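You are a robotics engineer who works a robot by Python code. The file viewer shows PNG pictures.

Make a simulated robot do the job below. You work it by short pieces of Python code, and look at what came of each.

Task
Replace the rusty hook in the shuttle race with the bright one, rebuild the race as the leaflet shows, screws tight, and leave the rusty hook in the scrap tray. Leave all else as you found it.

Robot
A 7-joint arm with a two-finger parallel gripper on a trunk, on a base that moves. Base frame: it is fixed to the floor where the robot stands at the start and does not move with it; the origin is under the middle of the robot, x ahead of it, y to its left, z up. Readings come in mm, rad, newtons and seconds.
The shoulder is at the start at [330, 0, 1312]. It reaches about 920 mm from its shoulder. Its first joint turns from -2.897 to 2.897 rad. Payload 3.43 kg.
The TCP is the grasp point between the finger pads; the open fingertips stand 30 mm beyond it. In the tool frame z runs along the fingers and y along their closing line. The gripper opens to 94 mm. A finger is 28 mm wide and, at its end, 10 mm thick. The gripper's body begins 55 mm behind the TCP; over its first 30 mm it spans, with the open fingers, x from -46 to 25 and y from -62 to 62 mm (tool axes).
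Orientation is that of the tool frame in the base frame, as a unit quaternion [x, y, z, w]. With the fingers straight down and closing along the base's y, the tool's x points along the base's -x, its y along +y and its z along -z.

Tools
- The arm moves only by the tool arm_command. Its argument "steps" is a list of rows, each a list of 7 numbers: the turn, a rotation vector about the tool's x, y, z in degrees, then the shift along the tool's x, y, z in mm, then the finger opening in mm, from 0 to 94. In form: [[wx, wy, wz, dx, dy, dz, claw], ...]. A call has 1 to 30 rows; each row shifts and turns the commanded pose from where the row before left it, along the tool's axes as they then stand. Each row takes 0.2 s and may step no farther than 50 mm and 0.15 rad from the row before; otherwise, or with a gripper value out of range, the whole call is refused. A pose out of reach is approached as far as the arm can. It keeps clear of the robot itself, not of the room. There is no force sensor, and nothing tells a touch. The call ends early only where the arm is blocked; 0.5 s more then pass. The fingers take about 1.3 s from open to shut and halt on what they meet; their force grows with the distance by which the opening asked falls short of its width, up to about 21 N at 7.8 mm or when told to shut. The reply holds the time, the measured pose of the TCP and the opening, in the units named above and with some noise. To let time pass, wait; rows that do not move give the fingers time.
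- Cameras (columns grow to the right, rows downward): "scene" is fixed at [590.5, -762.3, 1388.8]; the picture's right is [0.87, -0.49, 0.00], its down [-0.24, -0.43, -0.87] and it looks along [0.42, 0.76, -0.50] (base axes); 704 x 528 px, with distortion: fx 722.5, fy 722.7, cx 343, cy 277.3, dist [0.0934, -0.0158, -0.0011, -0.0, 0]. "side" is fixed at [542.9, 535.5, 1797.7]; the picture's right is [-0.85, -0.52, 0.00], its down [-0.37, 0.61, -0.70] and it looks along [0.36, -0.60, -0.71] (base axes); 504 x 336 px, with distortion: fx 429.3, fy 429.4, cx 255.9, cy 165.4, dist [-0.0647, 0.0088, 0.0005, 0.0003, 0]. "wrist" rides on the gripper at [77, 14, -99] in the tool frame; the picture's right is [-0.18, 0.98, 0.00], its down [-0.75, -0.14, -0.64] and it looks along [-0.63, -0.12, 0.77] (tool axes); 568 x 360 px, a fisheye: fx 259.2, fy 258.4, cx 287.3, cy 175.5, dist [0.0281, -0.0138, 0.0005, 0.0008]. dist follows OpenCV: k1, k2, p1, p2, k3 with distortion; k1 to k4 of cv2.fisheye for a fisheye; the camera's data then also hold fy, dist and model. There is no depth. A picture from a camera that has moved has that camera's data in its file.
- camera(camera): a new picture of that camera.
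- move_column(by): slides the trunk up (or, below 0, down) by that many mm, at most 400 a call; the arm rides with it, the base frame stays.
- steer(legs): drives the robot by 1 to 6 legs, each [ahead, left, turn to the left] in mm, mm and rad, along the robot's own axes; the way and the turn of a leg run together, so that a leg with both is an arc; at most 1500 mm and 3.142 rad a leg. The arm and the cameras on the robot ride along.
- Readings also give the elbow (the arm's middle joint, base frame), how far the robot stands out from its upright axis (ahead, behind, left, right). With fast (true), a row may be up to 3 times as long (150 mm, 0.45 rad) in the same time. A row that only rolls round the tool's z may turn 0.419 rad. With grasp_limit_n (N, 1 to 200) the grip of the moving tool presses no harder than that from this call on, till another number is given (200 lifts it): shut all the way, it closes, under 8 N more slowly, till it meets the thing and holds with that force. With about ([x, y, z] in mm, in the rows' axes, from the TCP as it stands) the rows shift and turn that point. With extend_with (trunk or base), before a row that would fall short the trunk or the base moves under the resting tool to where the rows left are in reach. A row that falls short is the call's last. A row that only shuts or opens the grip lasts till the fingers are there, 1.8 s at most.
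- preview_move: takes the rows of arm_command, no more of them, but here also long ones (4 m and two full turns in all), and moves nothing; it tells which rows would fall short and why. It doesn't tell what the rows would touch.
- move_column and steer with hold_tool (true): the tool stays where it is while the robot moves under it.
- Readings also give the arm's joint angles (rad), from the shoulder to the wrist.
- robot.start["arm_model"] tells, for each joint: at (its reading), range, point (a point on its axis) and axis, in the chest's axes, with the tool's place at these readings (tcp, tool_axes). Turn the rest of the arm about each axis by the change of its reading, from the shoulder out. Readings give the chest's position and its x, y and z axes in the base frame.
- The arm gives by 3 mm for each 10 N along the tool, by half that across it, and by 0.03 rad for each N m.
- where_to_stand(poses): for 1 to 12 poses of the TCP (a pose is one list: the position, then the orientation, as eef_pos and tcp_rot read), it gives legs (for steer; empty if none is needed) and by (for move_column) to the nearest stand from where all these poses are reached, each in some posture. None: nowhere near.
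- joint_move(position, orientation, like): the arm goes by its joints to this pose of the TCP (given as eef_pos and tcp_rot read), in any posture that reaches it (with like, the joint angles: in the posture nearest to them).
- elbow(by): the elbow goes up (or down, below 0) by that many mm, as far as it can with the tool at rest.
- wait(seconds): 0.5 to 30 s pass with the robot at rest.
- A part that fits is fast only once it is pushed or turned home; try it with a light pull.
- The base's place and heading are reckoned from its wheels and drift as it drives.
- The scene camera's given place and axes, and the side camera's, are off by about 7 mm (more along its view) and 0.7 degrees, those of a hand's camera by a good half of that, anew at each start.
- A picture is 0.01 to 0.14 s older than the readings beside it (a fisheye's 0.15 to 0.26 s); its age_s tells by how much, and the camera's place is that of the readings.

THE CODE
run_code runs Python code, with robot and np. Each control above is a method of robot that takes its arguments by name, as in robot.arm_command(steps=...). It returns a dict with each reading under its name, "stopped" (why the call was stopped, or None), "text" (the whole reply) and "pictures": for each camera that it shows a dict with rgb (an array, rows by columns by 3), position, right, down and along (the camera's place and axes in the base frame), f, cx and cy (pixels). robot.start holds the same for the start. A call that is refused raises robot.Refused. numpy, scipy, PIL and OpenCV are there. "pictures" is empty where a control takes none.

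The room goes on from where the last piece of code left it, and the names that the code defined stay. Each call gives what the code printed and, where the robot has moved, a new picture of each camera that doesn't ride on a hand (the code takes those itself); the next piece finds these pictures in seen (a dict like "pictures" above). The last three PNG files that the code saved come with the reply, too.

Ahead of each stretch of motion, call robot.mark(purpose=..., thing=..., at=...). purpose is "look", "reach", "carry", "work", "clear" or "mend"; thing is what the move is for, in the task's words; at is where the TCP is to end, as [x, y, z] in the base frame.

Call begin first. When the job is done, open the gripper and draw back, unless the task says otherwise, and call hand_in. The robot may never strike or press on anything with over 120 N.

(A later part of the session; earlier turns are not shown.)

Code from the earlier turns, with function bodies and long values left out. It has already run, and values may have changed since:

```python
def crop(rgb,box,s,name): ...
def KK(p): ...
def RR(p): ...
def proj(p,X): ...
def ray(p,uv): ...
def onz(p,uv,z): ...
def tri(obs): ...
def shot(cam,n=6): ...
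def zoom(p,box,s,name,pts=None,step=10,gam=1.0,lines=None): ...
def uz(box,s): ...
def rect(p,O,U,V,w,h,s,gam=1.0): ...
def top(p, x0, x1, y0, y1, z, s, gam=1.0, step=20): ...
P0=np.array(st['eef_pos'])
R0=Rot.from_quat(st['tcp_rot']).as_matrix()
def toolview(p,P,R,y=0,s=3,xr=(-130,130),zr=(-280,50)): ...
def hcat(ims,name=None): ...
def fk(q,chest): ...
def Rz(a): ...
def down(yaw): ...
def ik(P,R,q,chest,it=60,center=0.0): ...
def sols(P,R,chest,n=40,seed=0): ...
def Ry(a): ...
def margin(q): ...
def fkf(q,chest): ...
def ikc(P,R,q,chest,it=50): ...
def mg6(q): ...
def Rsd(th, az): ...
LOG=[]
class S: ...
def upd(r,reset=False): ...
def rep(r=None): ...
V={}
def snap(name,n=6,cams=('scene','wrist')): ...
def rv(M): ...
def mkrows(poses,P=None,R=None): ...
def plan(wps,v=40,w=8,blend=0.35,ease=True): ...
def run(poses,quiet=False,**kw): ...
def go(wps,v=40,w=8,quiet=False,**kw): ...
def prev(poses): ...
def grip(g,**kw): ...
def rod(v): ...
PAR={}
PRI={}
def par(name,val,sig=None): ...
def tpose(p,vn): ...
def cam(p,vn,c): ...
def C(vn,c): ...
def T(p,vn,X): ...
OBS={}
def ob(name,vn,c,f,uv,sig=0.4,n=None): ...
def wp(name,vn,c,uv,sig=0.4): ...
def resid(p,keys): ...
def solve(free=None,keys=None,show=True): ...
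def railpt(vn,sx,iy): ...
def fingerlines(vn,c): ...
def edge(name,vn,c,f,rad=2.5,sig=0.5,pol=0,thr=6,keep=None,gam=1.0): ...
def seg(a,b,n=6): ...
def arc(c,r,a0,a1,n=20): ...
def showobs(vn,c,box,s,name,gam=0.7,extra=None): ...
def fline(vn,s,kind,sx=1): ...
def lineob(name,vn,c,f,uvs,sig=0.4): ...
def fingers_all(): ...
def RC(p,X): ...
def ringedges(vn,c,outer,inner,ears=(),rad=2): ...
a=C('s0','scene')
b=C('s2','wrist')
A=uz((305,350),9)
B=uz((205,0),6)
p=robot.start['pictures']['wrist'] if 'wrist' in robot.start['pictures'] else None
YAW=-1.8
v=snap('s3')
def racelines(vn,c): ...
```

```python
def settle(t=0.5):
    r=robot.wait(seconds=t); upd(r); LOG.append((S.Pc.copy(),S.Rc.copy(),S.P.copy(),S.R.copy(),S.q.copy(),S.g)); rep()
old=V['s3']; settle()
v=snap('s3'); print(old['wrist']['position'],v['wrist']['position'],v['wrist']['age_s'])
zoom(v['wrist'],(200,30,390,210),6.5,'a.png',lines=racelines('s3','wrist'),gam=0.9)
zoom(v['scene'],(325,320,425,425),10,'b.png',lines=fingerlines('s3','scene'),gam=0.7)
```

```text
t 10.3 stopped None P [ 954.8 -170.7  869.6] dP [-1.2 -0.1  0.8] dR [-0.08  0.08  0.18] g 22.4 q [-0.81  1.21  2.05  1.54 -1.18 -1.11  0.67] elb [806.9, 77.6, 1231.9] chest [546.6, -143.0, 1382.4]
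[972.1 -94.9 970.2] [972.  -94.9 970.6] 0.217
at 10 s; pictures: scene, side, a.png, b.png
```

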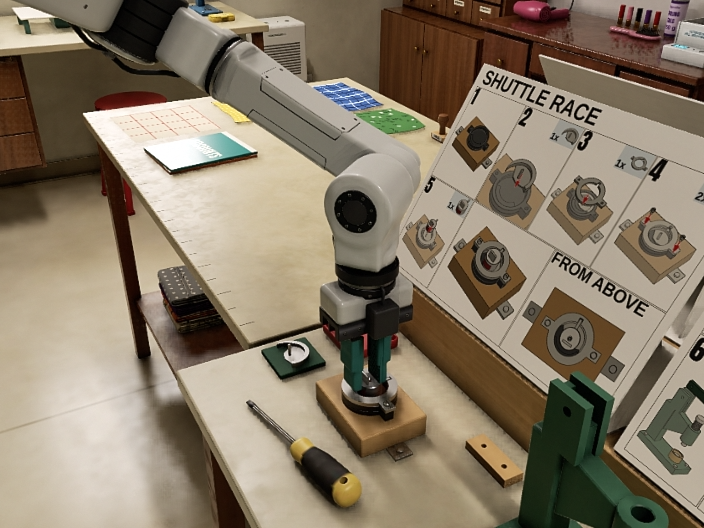

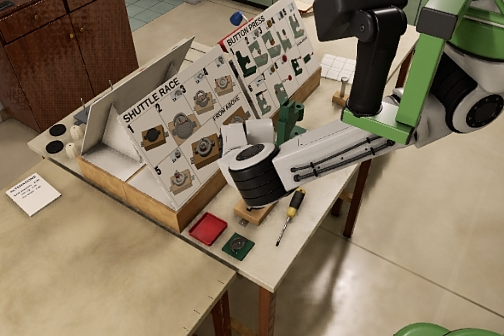

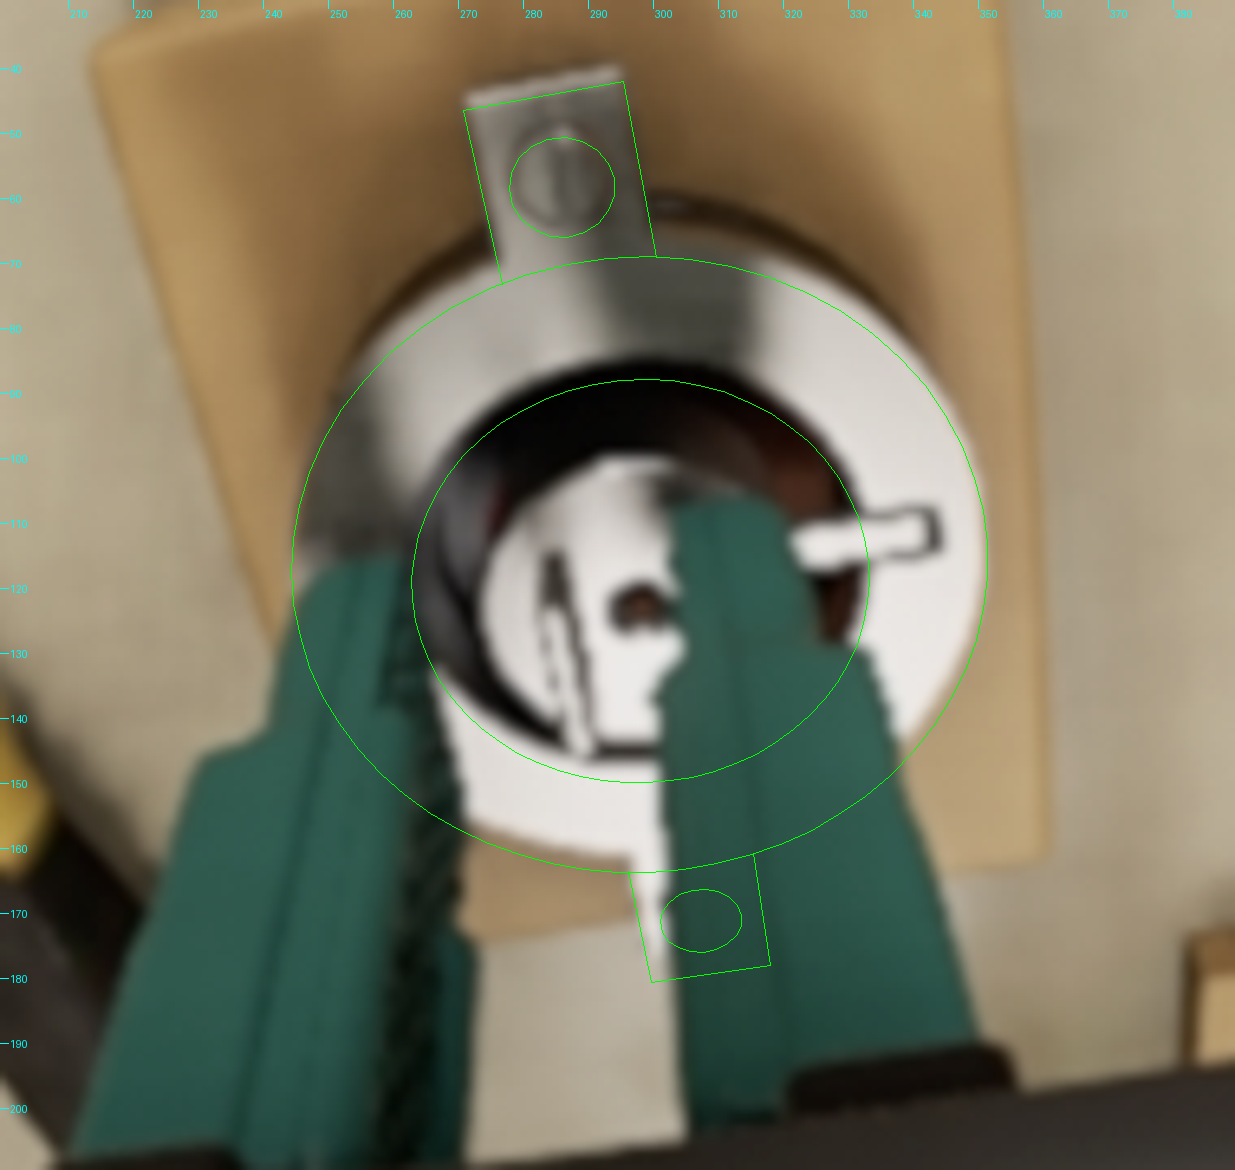

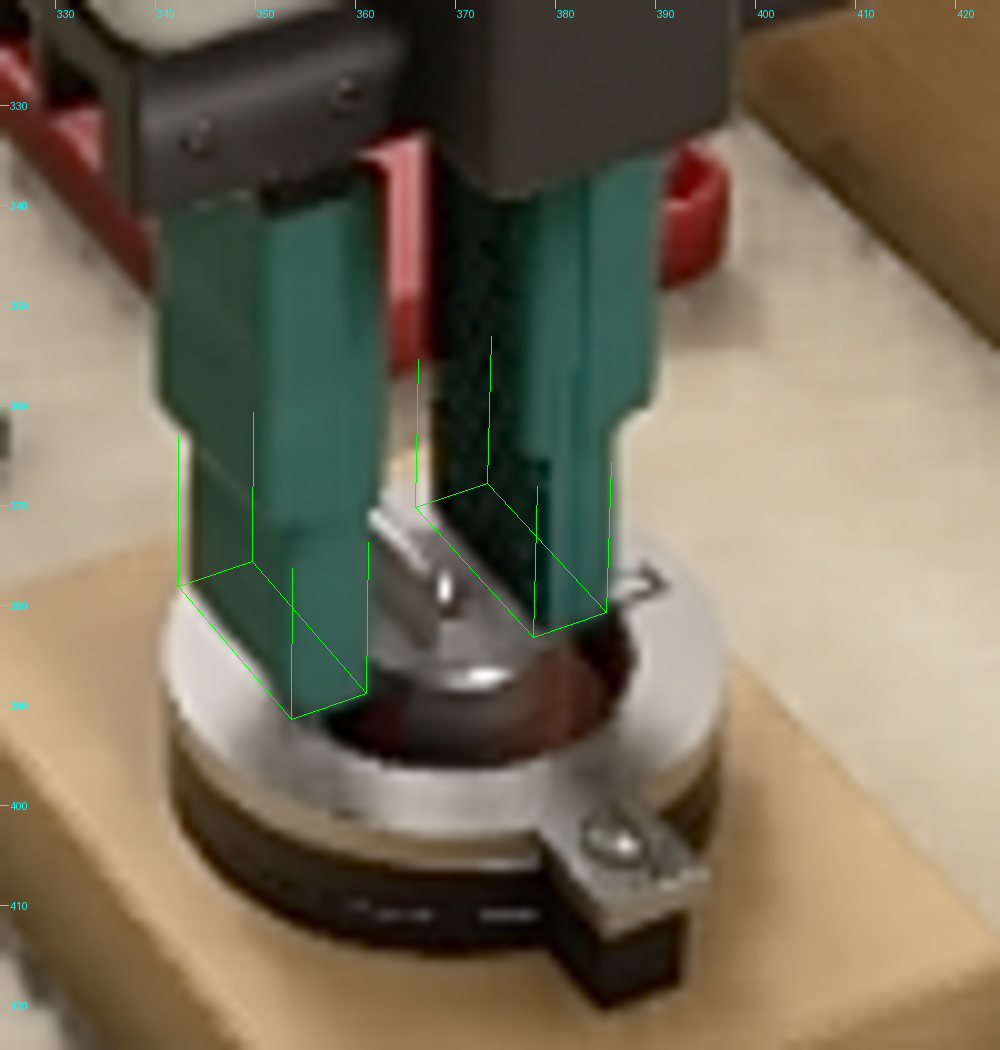

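```python
for vn in ['s1','s2']:
    V[vn+'w']=dict(V[vn]); par('e_'+vn+'w',np.zeros(6),[3,3,3,.012,.012,.012])
for k in list(OBS):
    if k[1] in('s1','s2') and k[2]=='wrist':
        o=OBS.pop(k)
        if k[0][:2] in('f+','f-') or k[0].startswith('rail'): OBS[k]=o
        else: OBS[(k[0],k[1]+'w',k[2])]=(k[1]+'w',)+o[1:]
par('e_s3',np.zeros(6),[.8,.8,.8,.003,.003,.003])
for vn in['s1','s2']: PRI['e_'+vn]=(np.zeros(6),np.array([.8,.8,.8,.003,.003,.003]))
A=uz((200,30),6.5)
wp('blk-+','s3','wrist',A(85,52),0.8); wp('blk+-','s3','wrist',A(1053,858),0.8)
ob('pinc','s3','wrist',lambda p:p['case'][None,:3],A(640,609),0.5)
A=uz((325,320),10)
for iy,xy in zip([-2,-1],[(201,139),(346,93)]): ob(f'rail{iy}','s3','scene',railpt('s3',-1,iy),A(*xy),0.3)
solve(show=False)
for it in range(2):
    ringedges('s3','wrist',[(-30,40),(115,150),(235,255)],[(20,160),(235,258)],[(1,1),(1,-1),(1,0)],3 if it==0 else 1.5)
    for s,k,sx in [(-1,'bo',1),(-1,'vo',1),(-1,'vi',-1),(1,'vo',-1),(-1,'be',-1)]: edge(f'f{s}{k}','s3','scene',fline('s3',s,k,sx),2.0,0.6)
    for s,k,sx in [(-1,'be',1),(1,'be',1),(1,'vo',1),(-1,'vo',1),(1,'vi',1)]: edge(f'f{s}{k}','s3','wrist',fline('s3',s,k,sx),2.5,0.8)
    solve(show=it==1)
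showobs('s3','wrist',(200,30,390,210),6,'a.png'); print(PAR['rdim'],np.degrees(PAR['race'][3]))
```

```text
rms 0.59
scene (array([  9.76,  10.45, -13.37]), array([-0.19,  0.35, -0.33])) +- [1.32 1.26 1.85]
side (array([ 2.7 , -2.25,  1.61]), array([0.09, 0.55, 0.07])) +- [7.8  7.73 8.48]
wrist (array([-1.98,  0.77, -5.15]), array([ 0.02,  0.56, -0.04])) +- [0.39 0.17 0.34]
blk-- [ 917.26 -226.92  808.  ] +- [0.78 0.87 1.05]
blk-+ [ 920.85 -109.38  806.9 ] +- [0.75 0.82 1.07]
blk+- [1004.95 -228.37  807.83] +- [0.82 0.85 1.05]
blk++ [1008.22 -111.18  806.8 ] +- [0.88 0.92 1.26]
blkb-+ [ 920.84 -110.35  780.95] +- [1.07 1.42 1.5 ]
felt-+ [900.44  15.66 785.05] +- [1.13 1.64 1.57]
felt++ [965.54  13.31 785.91] +- [1.23 1.62 1.6 ]
felt+- [964.65 -52.8  785.45] +- [1.13 1.47 1.52]
felt-- [898.7  -51.61 784.56] +- [1.06 1.53 1.53]
hole+ [1044.45 -286.87  790.27] +- [1.42 1.4  1.82]
hole- [1043.21 -322.88  790.47] +- [1.48 1.37 1.9 ]
sdtip [841.9  -75.56 784.81] +- [0.87 1.11 1.24]
sdhole [ 868.51 -272.48  811.88] +- [0.98 1.3  1.6 ]
pin [927.05 -20.44 808.46] +- [1.16 1.63 1.54]
rail [ 23.84  21.32  38.82 -62.44] +- [0.25 0.1  0.15 0.29]
e_s1 (array([ 0.43,  0.23, -1.39]), array([-0.13, -0.07,  0.15])) +- [0.71 0.72 0.97]
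e_s2 (array([-0.84, -0.24,  0.6 ]), array([-0.11,  0.12, -0.11])) +- [0.63 0.69 0.65]
fin [13.88 12.56 10.51] +- [0.15 0.17 0.13]
race [ 962.73 -169.3   827.84   -0.03] +- [0.63 0.67 0.78 0.  ]
rdim (array([33.82, 22.22,  6.66]), array([2798.55, 2343.7 ,  144.79])) +- [0.1  0.08 0.09]
blk [ 44.5  60.  -20.  -45. ] +- [2. 2. 3. 3.]
case [ 962.69 -169.46  835.28   14.95] +- [0.66 0.69 0.8  0.17]
e_s3 (array([ 0.2 , -0.24,  0.62]), array([-0.04,  0.02, -0.07])) +- [0.61 0.67 0.69]
e_s1w (array([-0.18,  1.55,  0.23]), array([-0.05, -0.32, -0.09])) +- [2.33 1.84 2.56]
e_s2w (array([ 0.71,  0.88, -0.13]), array([-0.07,  0.44, -0.14])) +- [1.1  1.13 0.86]
[33.82 22.22  6.66 48.84 40.91  2.53] -1.6587033578993375
at 10 s; pictures: a.png
```

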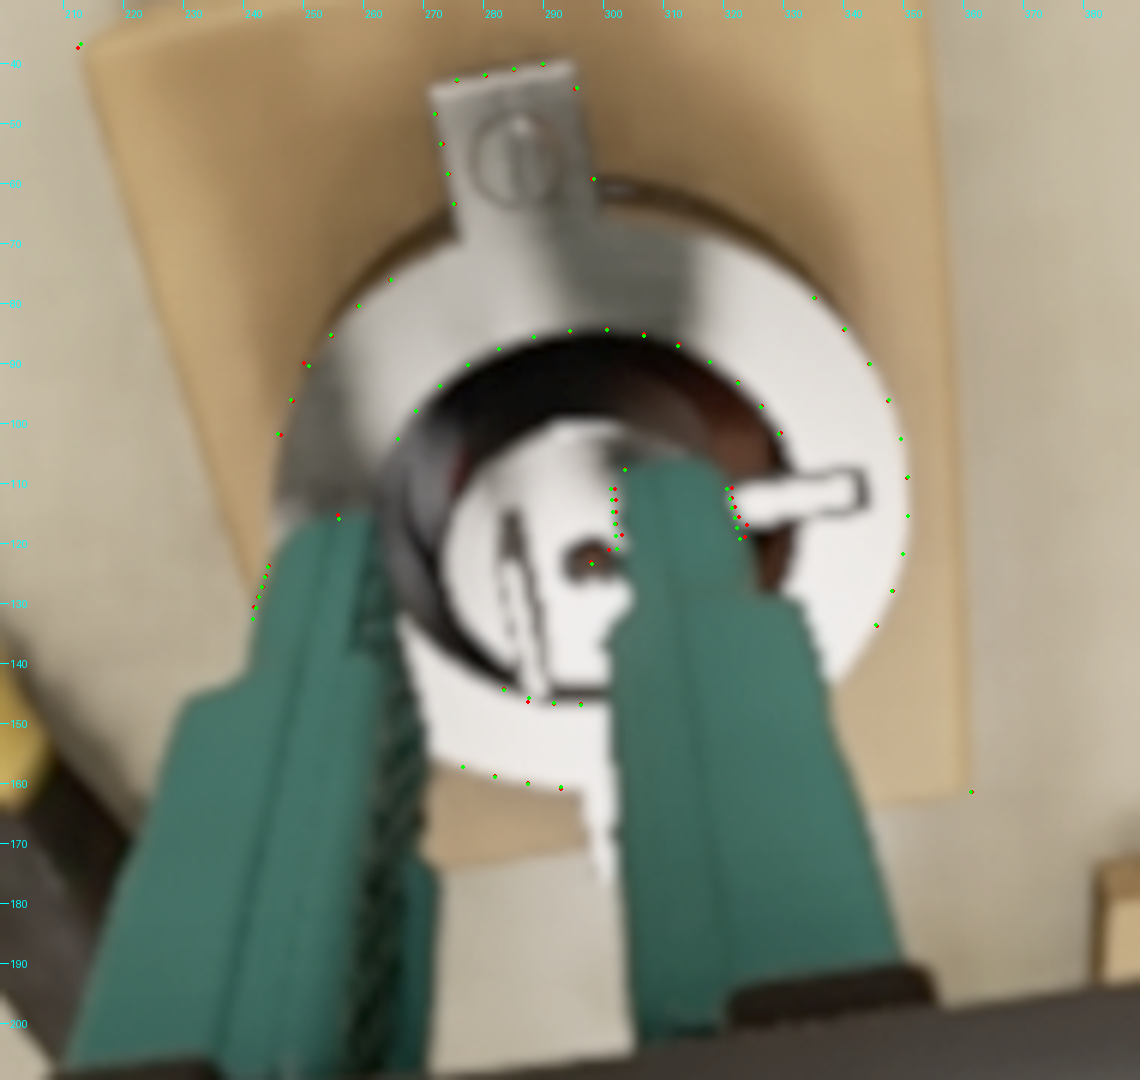

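```python
A=uz((200,30),6); cw=C('s3','wrist'); Pt,Rt=tpose(PAR,'s3')
l=onz(cw,[A(516,575),A(538,690)],846.6); print(l,(l-Pt)@Rt)
dy=((l-Pt)@Rt)[:,1].mean()
tgt=S.Pc+S.Rc[:,1]*dy+np.array([0,1.2,-3.0]); print(tgt)
run([(tgt,S.Rc,S.gc),(tgt,S.Rc,0)])
CASE=(S.Pc.copy(),S.Rc.copy())
v=snap('case_grip',3)
zoom(v['wrist'],(200,30,390,210),4,'a.png',gam=0.9)
```

```text
[[ 956.39 -163.17  846.6 ]
 [ 955.7  -176.1   846.6 ]] [[ 7.86  1.2  23.6 ]
 [-5.09  0.9  23.63]]
[ 957.05 -169.43  865.8 ]
t 11.4 stopped None P [ 956.5 -170.   866.7] dP [-0.55 -0.57  0.9 ] dR [-0.08  0.24  0.02] g 1.9 q [-0.81  1.2   2.06  1.53 -1.18 -1.11  0.69] elb [806.5, 74.9, 1232.3] chest [546.6, -143.0, 1382.4]
at 11 s; pictures: scene, side, a.png
```

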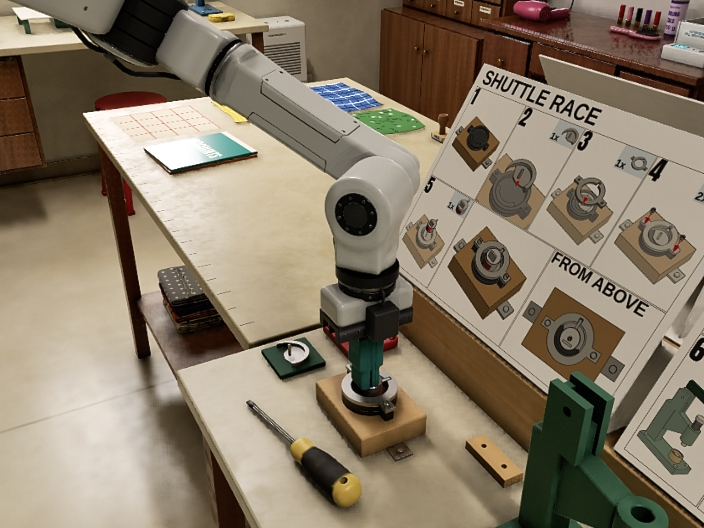

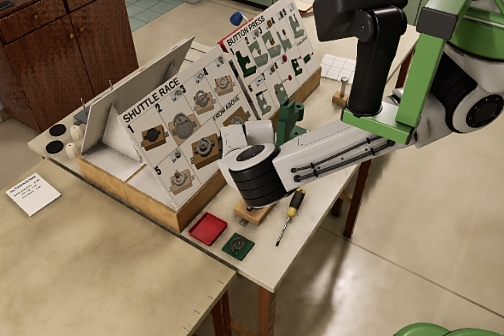

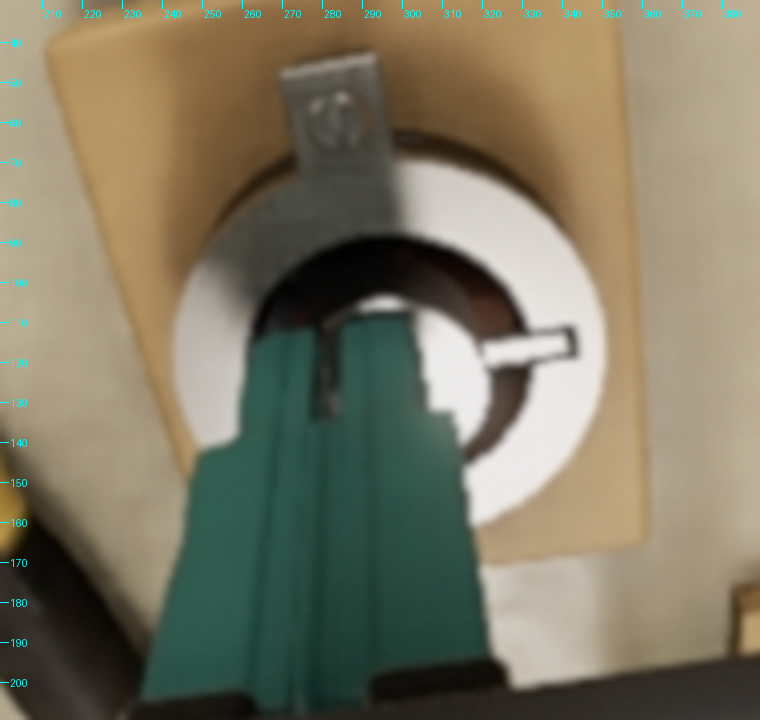

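```python
robot.mark(purpose='carry',thing='bobbin case, to a free spot on the table',at=[850,-15,836])
go([(CASE[0]+[0,0,24],None,0,7),(CASE[0]+[0,0,50],None,0,18)])
settle()
v=snap('s4'); par('e_s4',np.zeros(6),[.8,.8,.8,.003,.003,.003])
zoom(v['wrist'],(200,10,390,190),6,'a.png',gam=0.8,lines=racelines('s4','wrist'))
zoom(v['scene'],(325,310,425,425),10,'b.png',gam=0.7)
```

```text
t 13.2 stopped None P [ 957.4 -169.8  916.4] dP [ 0.35 -0.37  0.6 ] dR [-0.08  0.08  0.02] g 0.4 q [-0.83  1.28  2.    1.64 -1.22 -1.18  0.65] elb [808.5, 89.3, 1258.5] chest [546.6, -143.0, 1382.4]
t 13.7 stopped None P [ 957.5 -169.7  916.2] dP [ 0.45 -0.27  0.4 ] dR [-0.08  0.24  0.02] g 0.4 q [-0.83  1.27  2.    1.64 -1.22 -1.18  0.65] elb [809.0, 89.6, 1257.3] chest [546.6, -143.0, 1382.4]
at 14 s; pictures: scene, side, a.png, b.png
```

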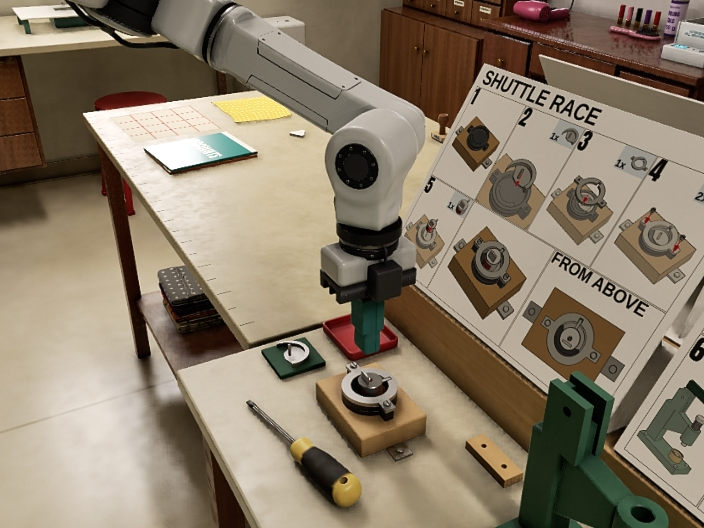

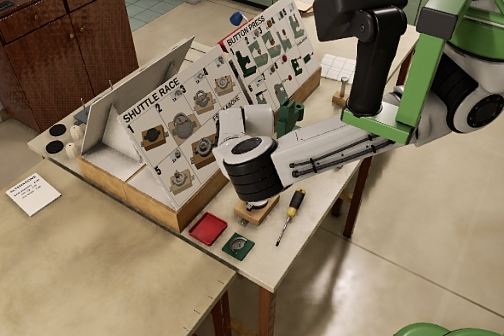

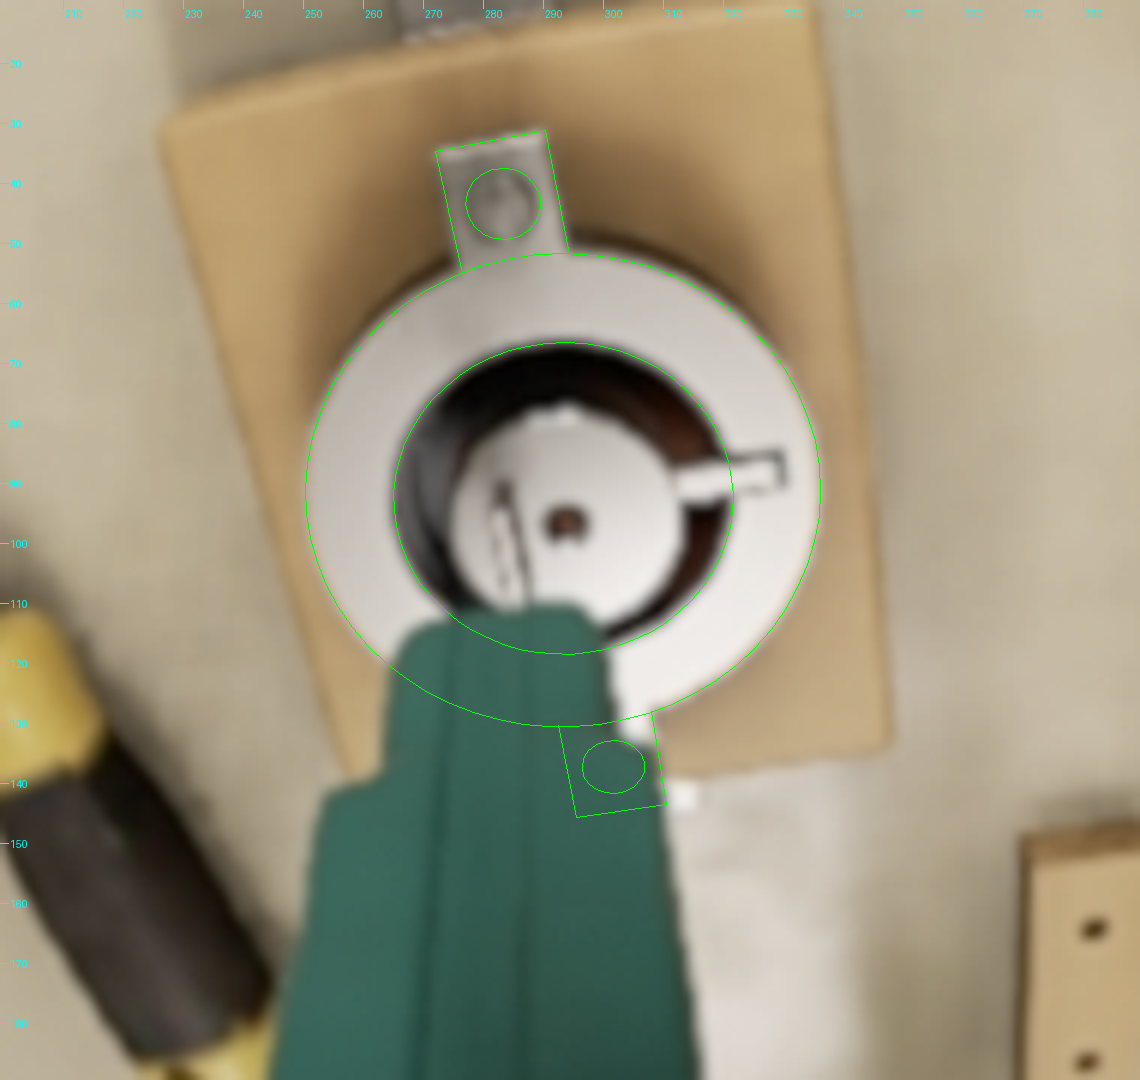

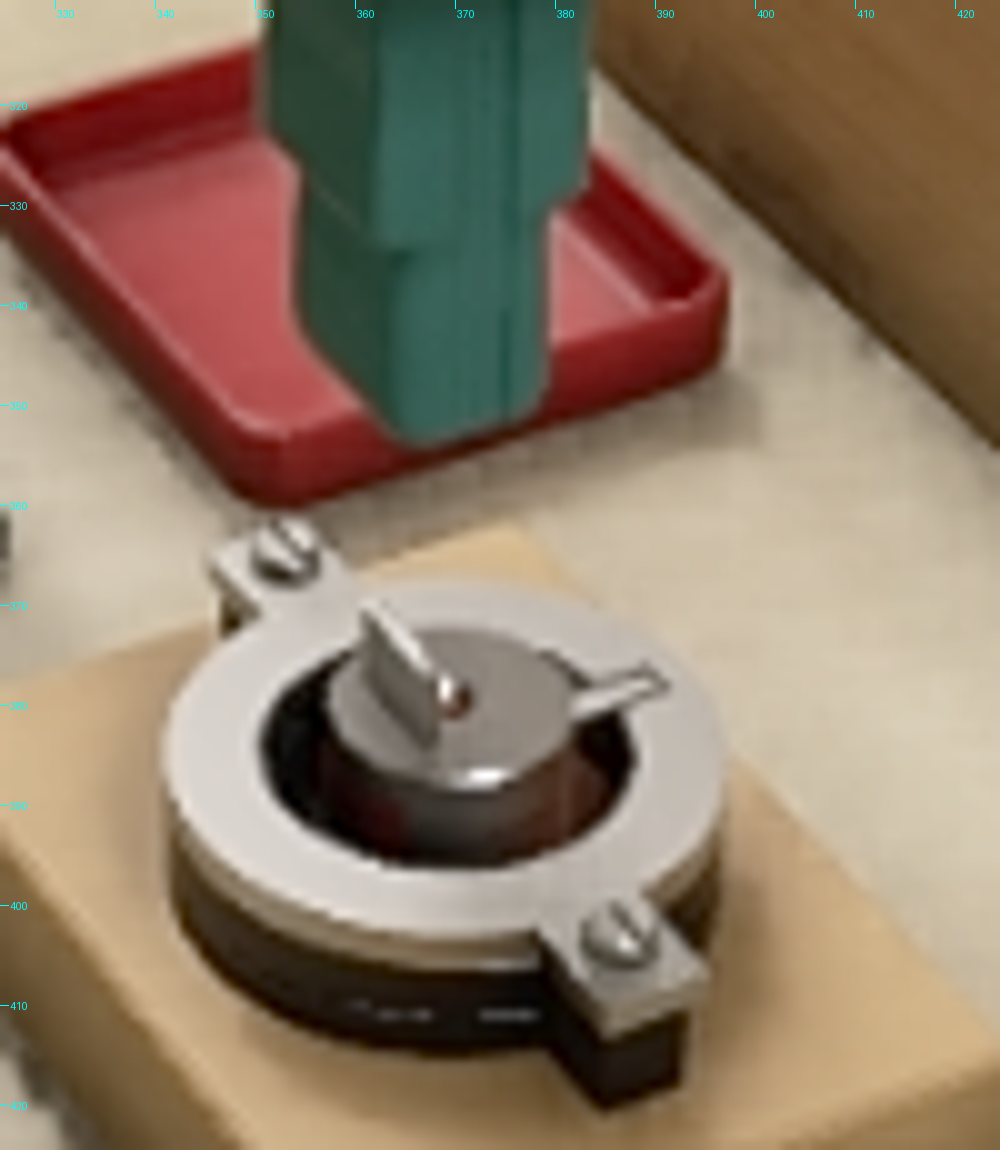

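```python
for it in range(2):
    ringedges('s4','wrist',[(-60,72),(108,215)],[(15,200),(-55,-20)],[(1,1),(1,-1),(1,0)],2)
    for s,k,sx in [(-1,'bo',1),(-1,'vo',1),(1,'vo',-1),(-1,'be',-1),(1,'be',-1)]: edge(f'f{s}{k}','s4','scene',fline('s4',s,k,sx),2.0,0.6)
    A=uz((200,10),6); wp('hole+','s4','wrist',A(1094,929),0.5); wp('hole-','s4','wrist',A(1087,1062),0.5); wp('blk-+','s4','wrist',A(155,125),0.8); wp('blk+-','s4','wrist',A(896,750),0.8)
    solve(show=False)
def st_(vn): P,R=tpose(PAR,vn); print(vn,'true',P,'true-cmd',P-V[vn]['Pc'],np.degrees(rv(R@V[vn]['Rc'].T)),'true-read',P-V[vn]['P'])
for vn in['s1','s2','s3','s4']: st_(vn)
print(PAR['race'],PAR['case'],PAR['hole+'],PAR['hole-'],np.degrees(PAR['race'][3]))
a=C('s4','scene'); b=C('s4','wrist'); A=uz((325,310),10); B=uz((200,10),6)
print(tri([(a,A(580,707)),(b,B(685,487))]),tri([(a,A(650,682)),(b,B(770,470))]),tri([(a,A(455,700)),(b,B(566,525))]))
```

```text
s1 true [ 783.69 -476.57 1095.16] true-cmd [ 0.39  0.33 -1.44] [-0.14 -0.09  0.15] true-read [ 0.39  0.33 -1.44]
s2 true [ 955.11 -168.52  959.11] true-cmd [-0.89 -0.52 -0.89] [-0.11  0.11 -0.07] true-read [-1.09 -0.32  0.51]
s3 true [ 954.93 -170.85  870.08] true-cmd [-1.07 -0.25  1.28] [-0.13  0.06  0.13] true-read [ 0.13 -0.15  0.48]
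s4 true [ 957.75 -169.82  916.43] true-cmd [ 0.7  -0.39  0.63] [-0.03  0.3   0.01] true-read [ 0.25 -0.12  0.23]
[ 962.67 -169.23  827.75   -0.03] [ 962.62 -169.38  835.18   14.94] [1044.   -286.67  790.25] [1043.25 -322.25  789.91] -1.58253783255189
(array([ 979.64, -170.38,  828.37]), [array([-0.7,  0.1]), array([1.1, 0.3])]) (array([ 990.5 , -170.02,  827.81]), [array([-0.3,  0.1]), array([0.5, 0.1])]) (array([ 963.25, -169.46,  835.35]), [array([-0.2,  0. ]), array([0.3, 0.1])])
at 14 s; pictures: none, as the robot has not moved
```

```python
robot.mark(purpose='mend',thing='bobbin case, gripped anew by its body',at=[963,-169.4,860])
go([([963.2,-169.2,885],None,42,15),([963.2,-169.2,859.2],None,42,12)])
grip(0)
CASE=(S.Pc.copy(),S.Rc.copy()); CASEr=S.P.copy()
ims=[zoom(shot('scene',4),(335,345,405,420),5,None,gam=0.7)]
robot.mark(purpose='work',thing='pull the bobbin case off the pin',at=[963,-169.4,868])
for dz in (3,6):
    run([(CASE[0]+[0,0,dz-1.5],S.Rc,0),(CASE[0]+[0,0,dz],S.Rc,0)])
    ims.append(zoom(shot('scene',4),(335,345,405,420),5,None,gam=0.7))
hcat(ims,'a.png')
```

```text
t 15.2 stopped None P [ 962.  -170.1  858.7] dP [-1.2 -0.9 -0.5] dR [ 0.01  0.32 -0.14] g 41.9 q [-0.79  1.19  2.05  1.49 -1.18 -1.1   0.72] elb [804.0, 72.4, 1225.3] chest [546.6, -143.0, 1382.2]
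t 16.2 stopped None P [ 961.5 -170.3  858.8] dP [-1.7 -1.1 -0.4] dR [ 0.    0.16 -0.14] g 27.8 q [-0.8   1.19  2.05  1.49 -1.18 -1.1   0.71] elb [804.0, 72.4, 1225.3] chest [546.5, -143.0, 1382.2]
t 17.1 stopped None P [ 963.8 -169.3  862. ] dP [ 0.6 -0.1 -0.2] dR [-0.08  0.24  0.02] g 27.8 q [-0.8   1.19  2.04  1.5  -1.18 -1.11  0.71] elb [807.0, 75.1, 1228.8] chest [546.6, -143.0, 1382.2]
t 17.8 stopped None P [ 963.6 -171.   864.1] dP [ 0.4 -1.8 -1.1] dR [-0.08  0.24  0.02] g 27.8 q [-0.8   1.19  2.04  1.5  -1.18 -1.11  0.71] elb [809.3, 71.5, 1229.7] chest [546.6, -143.0, 1382.2]
at 18 s; pictures: scene, side, a.png
```

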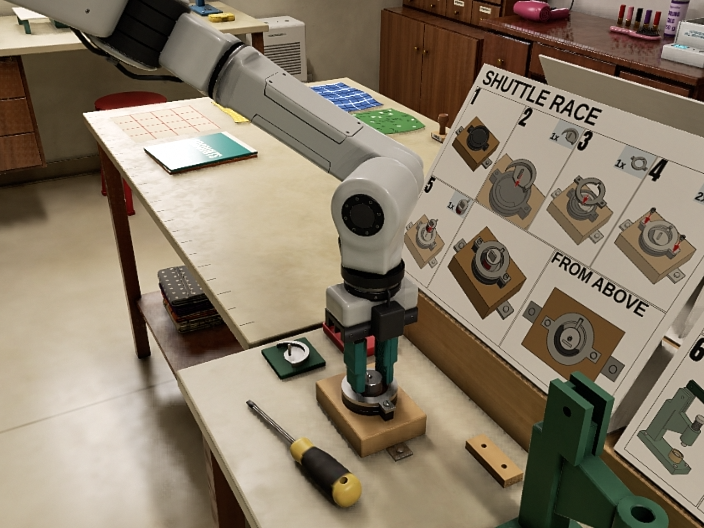

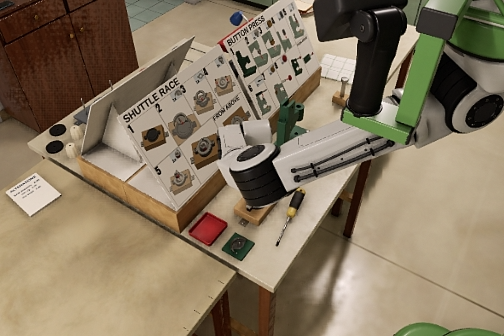

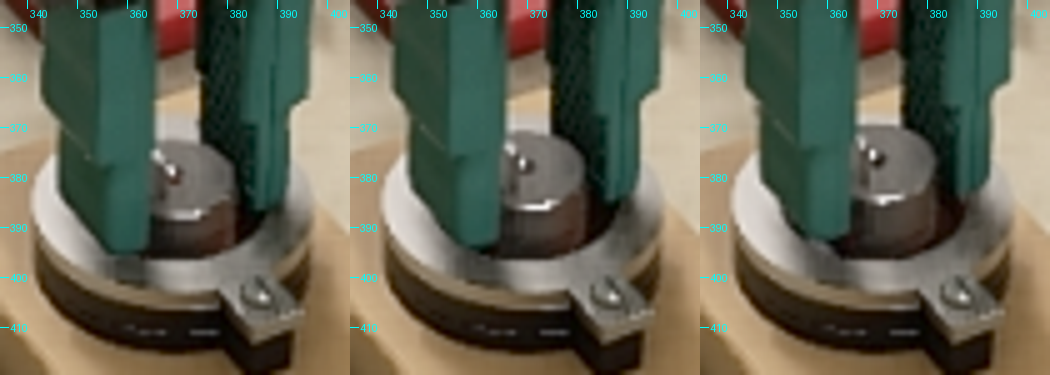

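```python
robot.mark(purpose='carry',thing='bobbin case, to a free spot on the table',at=[850,-15,830])
go([(CASE[0]+[0,0,26],None,0,5),(CASE[0]+[0,0,48],None,0,15)])
settle()
v=snap('s5'); par('e_s5',np.zeros(6),[.5,.5,.5,.002,.002,.002])
zoom(v['wrist'],(200,10,390,190),6,'a.png',gam=0.7)
zoom(v['scene'],(325,310,425,425),10,'b.png',gam=0.7)
```

```text
t 19.7 stopped None P [ 964.5 -171.1  907.3] dP [ 1.3 -1.9  0.1] dR [ 0.    0.16 -0.14] g 27.8 q [-0.81  1.26  2.01  1.59 -1.22 -1.16  0.68] elb [807.9, 84.8, 1252.7] chest [545.6, -144.5, 1383.2]
t 20.2 stopped None P [ 964.6 -170.9  907.2] dP [ 1.4 -1.7  0. ] dR [-0.08  0.24  0.02] g 27.8 q [-0.81  1.26  2.01  1.59 -1.22 -1.16  0.68] elb [807.9, 84.8, 1252.7] chest [545.6, -144.5, 1383.2]
at 20 s; pictures: scene, side, a.png, b.png
```

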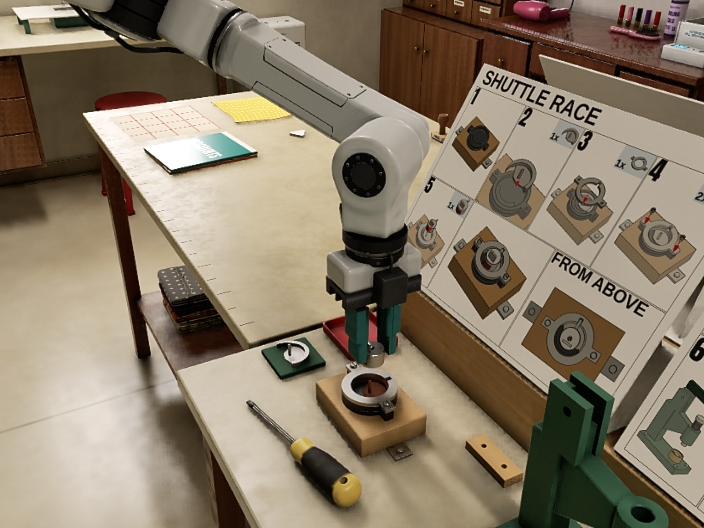

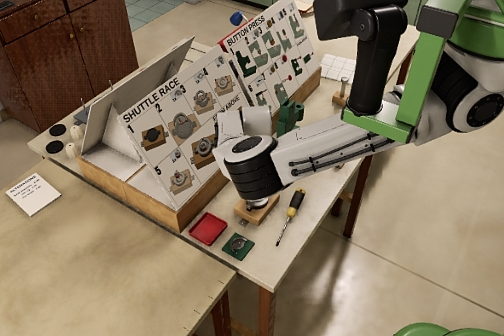

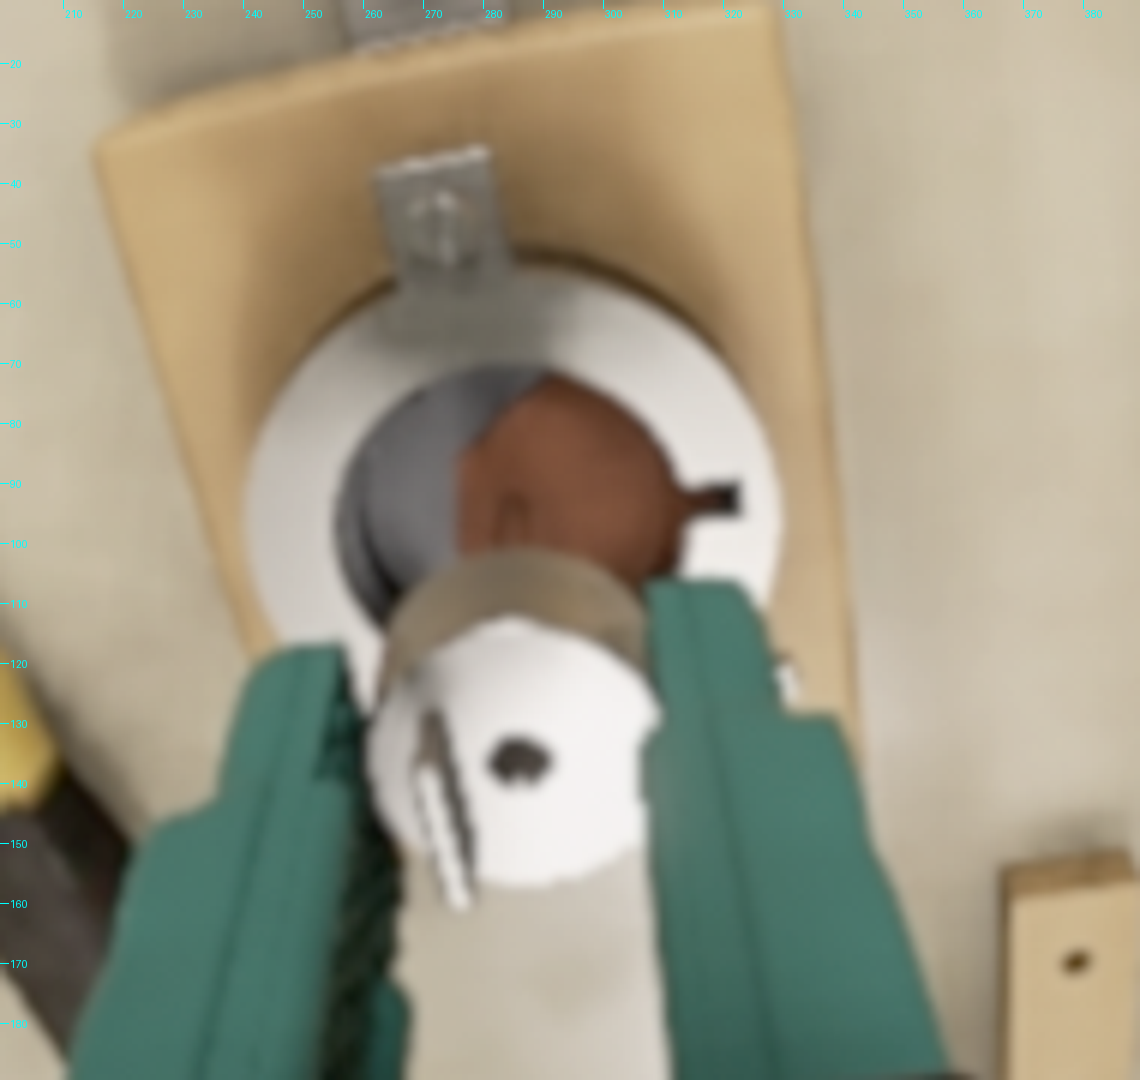

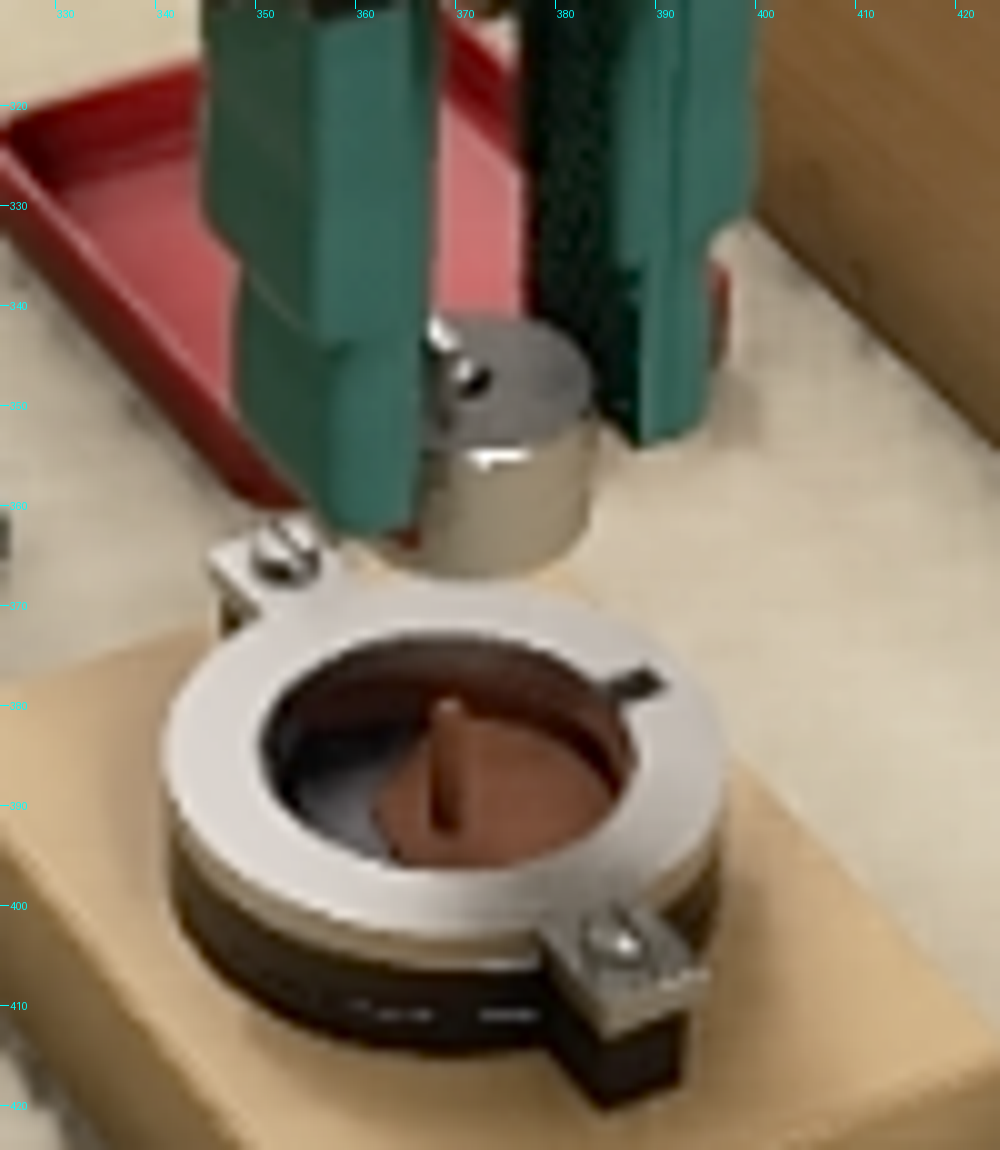

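```python
for it in range(2):
    ringedges('s5','wrist',[(-30,60),(120,195)],[(20,85),(110,200)],[(1,-1),(1,0)],2)
    for s,k,sx in [(-1,'vo',1),(1,'vo',-1),(1,'be',-1)]: edge(f'f{s}{k}','s5','scene',fline('s5',s,k,sx),2.0,0.6)
    A=uz((200,10),6); wp('hole+','s5','wrist',A(1075,962),0.5)
    solve(show=False)
st_('s5')
par('caseT',[1,0,24,14.95,18.5],[5,5,5,0.2,5])
def carc(vn,a0,a1,bot=0,n=10): return lambda p:T(p,vn,arc([p['caseT'][0],p['caseT'][1],p['caseT'][2]+bot*p['caseT'][4]],p['caseT'][3],a0,a1,n))
ob('chole','s5','wrist',lambda p:T(p,'s5',p['caseT'][None,:3]),uz((200,10),6)(520,762),0.4)
ob('chole','s5','scene',lambda p:T(p,'s5',p['caseT'][None,:3]),uz((325,310),10)(472,378),0.4)
solve(['caseT'],show=False)
for it in range(2):
    edge('ct','s5','wrist',carc('s5',130,230),2); edge('cb','s5','wrist',carc('s5',-40,50,1),3)
    edge('ct','s5','scene',carc('s5',20,90),2); edge('cb','s5','scene',carc('s5',140,200,1),3,thr=3)
    solve(['caseT'])
hcat([showobs('s5','wrist',(240,60,340,170),6,None),showobs('s5','scene',(345,330,405,400),10,None)],'a.png')
a=C('s5','scene'); b=C('s5','wrist'); A=uz((325,310),10); B=uz((200,10),6)
print('pin top',onz(a,A(451,705),835),'pin base',onz(a,A(447,828),816),onz(b,B(512,505),816))
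```

```text
s5 true [ 964.39 -170.99  906.93] true-cmd [ 1.19 -1.79 -0.27] [-0.03  0.33  0.02] true-read [-0.21 -0.09 -0.27]
rms 0.63
caseT [ 0.42 -0.02 24.54 14.75 17.6 ] +- [0.11 0.14 0.26 0.15 0.5 ]
rms 0.63
caseT [ 0.42 -0.   24.54 14.75 17.59] +- [0.11 0.14 0.26 0.15 0.5 ]
pin top [ 963.13 -169.38  835.  ] pin base [ 963.2  -168.88  816.  ] [ 962.58 -169.98  816.  ]
at 20 s; pictures: a.png
```

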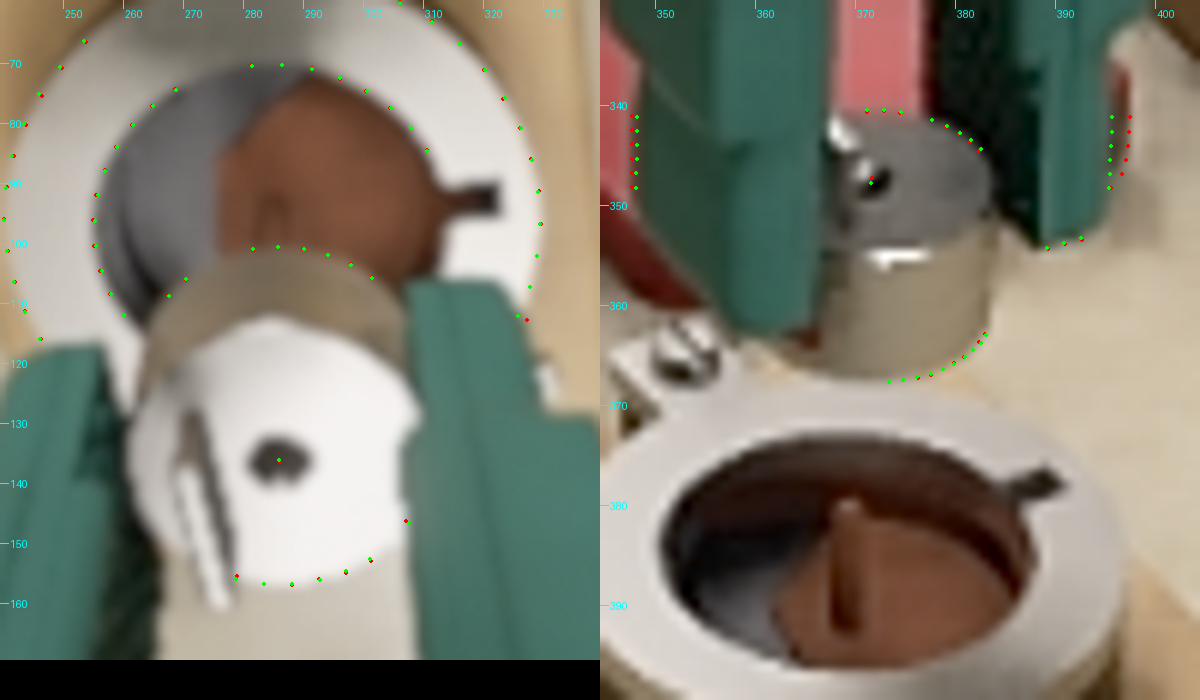

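```python
go([([850,-15,880],None,0,40),([850,-15,836],None,0,20),([850,-15,824],None,0,7)])
settle()
v=snap('s6'); par('e_s6',np.zeros(6),[.5,.5,.5,.002,.002,.002])
zoom(v['wrist'],(200,40,480,200),5,'a.png',gam=0.8)
zoom(v['scene'],(195,300,335,410),9,'b.png',gam=0.7)
```

```text
t 22.9 stopped None P [847.6 -17.2 825. ] dP [-2.4 -2.2  1. ] dR [ 0.    0.16 -0.14] g 27.8 q [-1.25  1.25  2.31  1.68 -1.08 -0.92  0.88] elb [682.8, 173.4, 1244.4] chest [545.0, -143.6, 1382.5]
t 23.4 stopped None P [847.6 -17.3 825. ] dP [-2.4 -2.3  1. ] dR [ 0.    0.16 -0.14] g 27.8 q [-1.25  1.25  2.31  1.68 -1.08 -0.92  0.88] elb [682.8, 173.4, 1244.4] chest [544.9, -143.6, 1382.5]
at 23 s; pictures: scene, side, a.png, b.png
```

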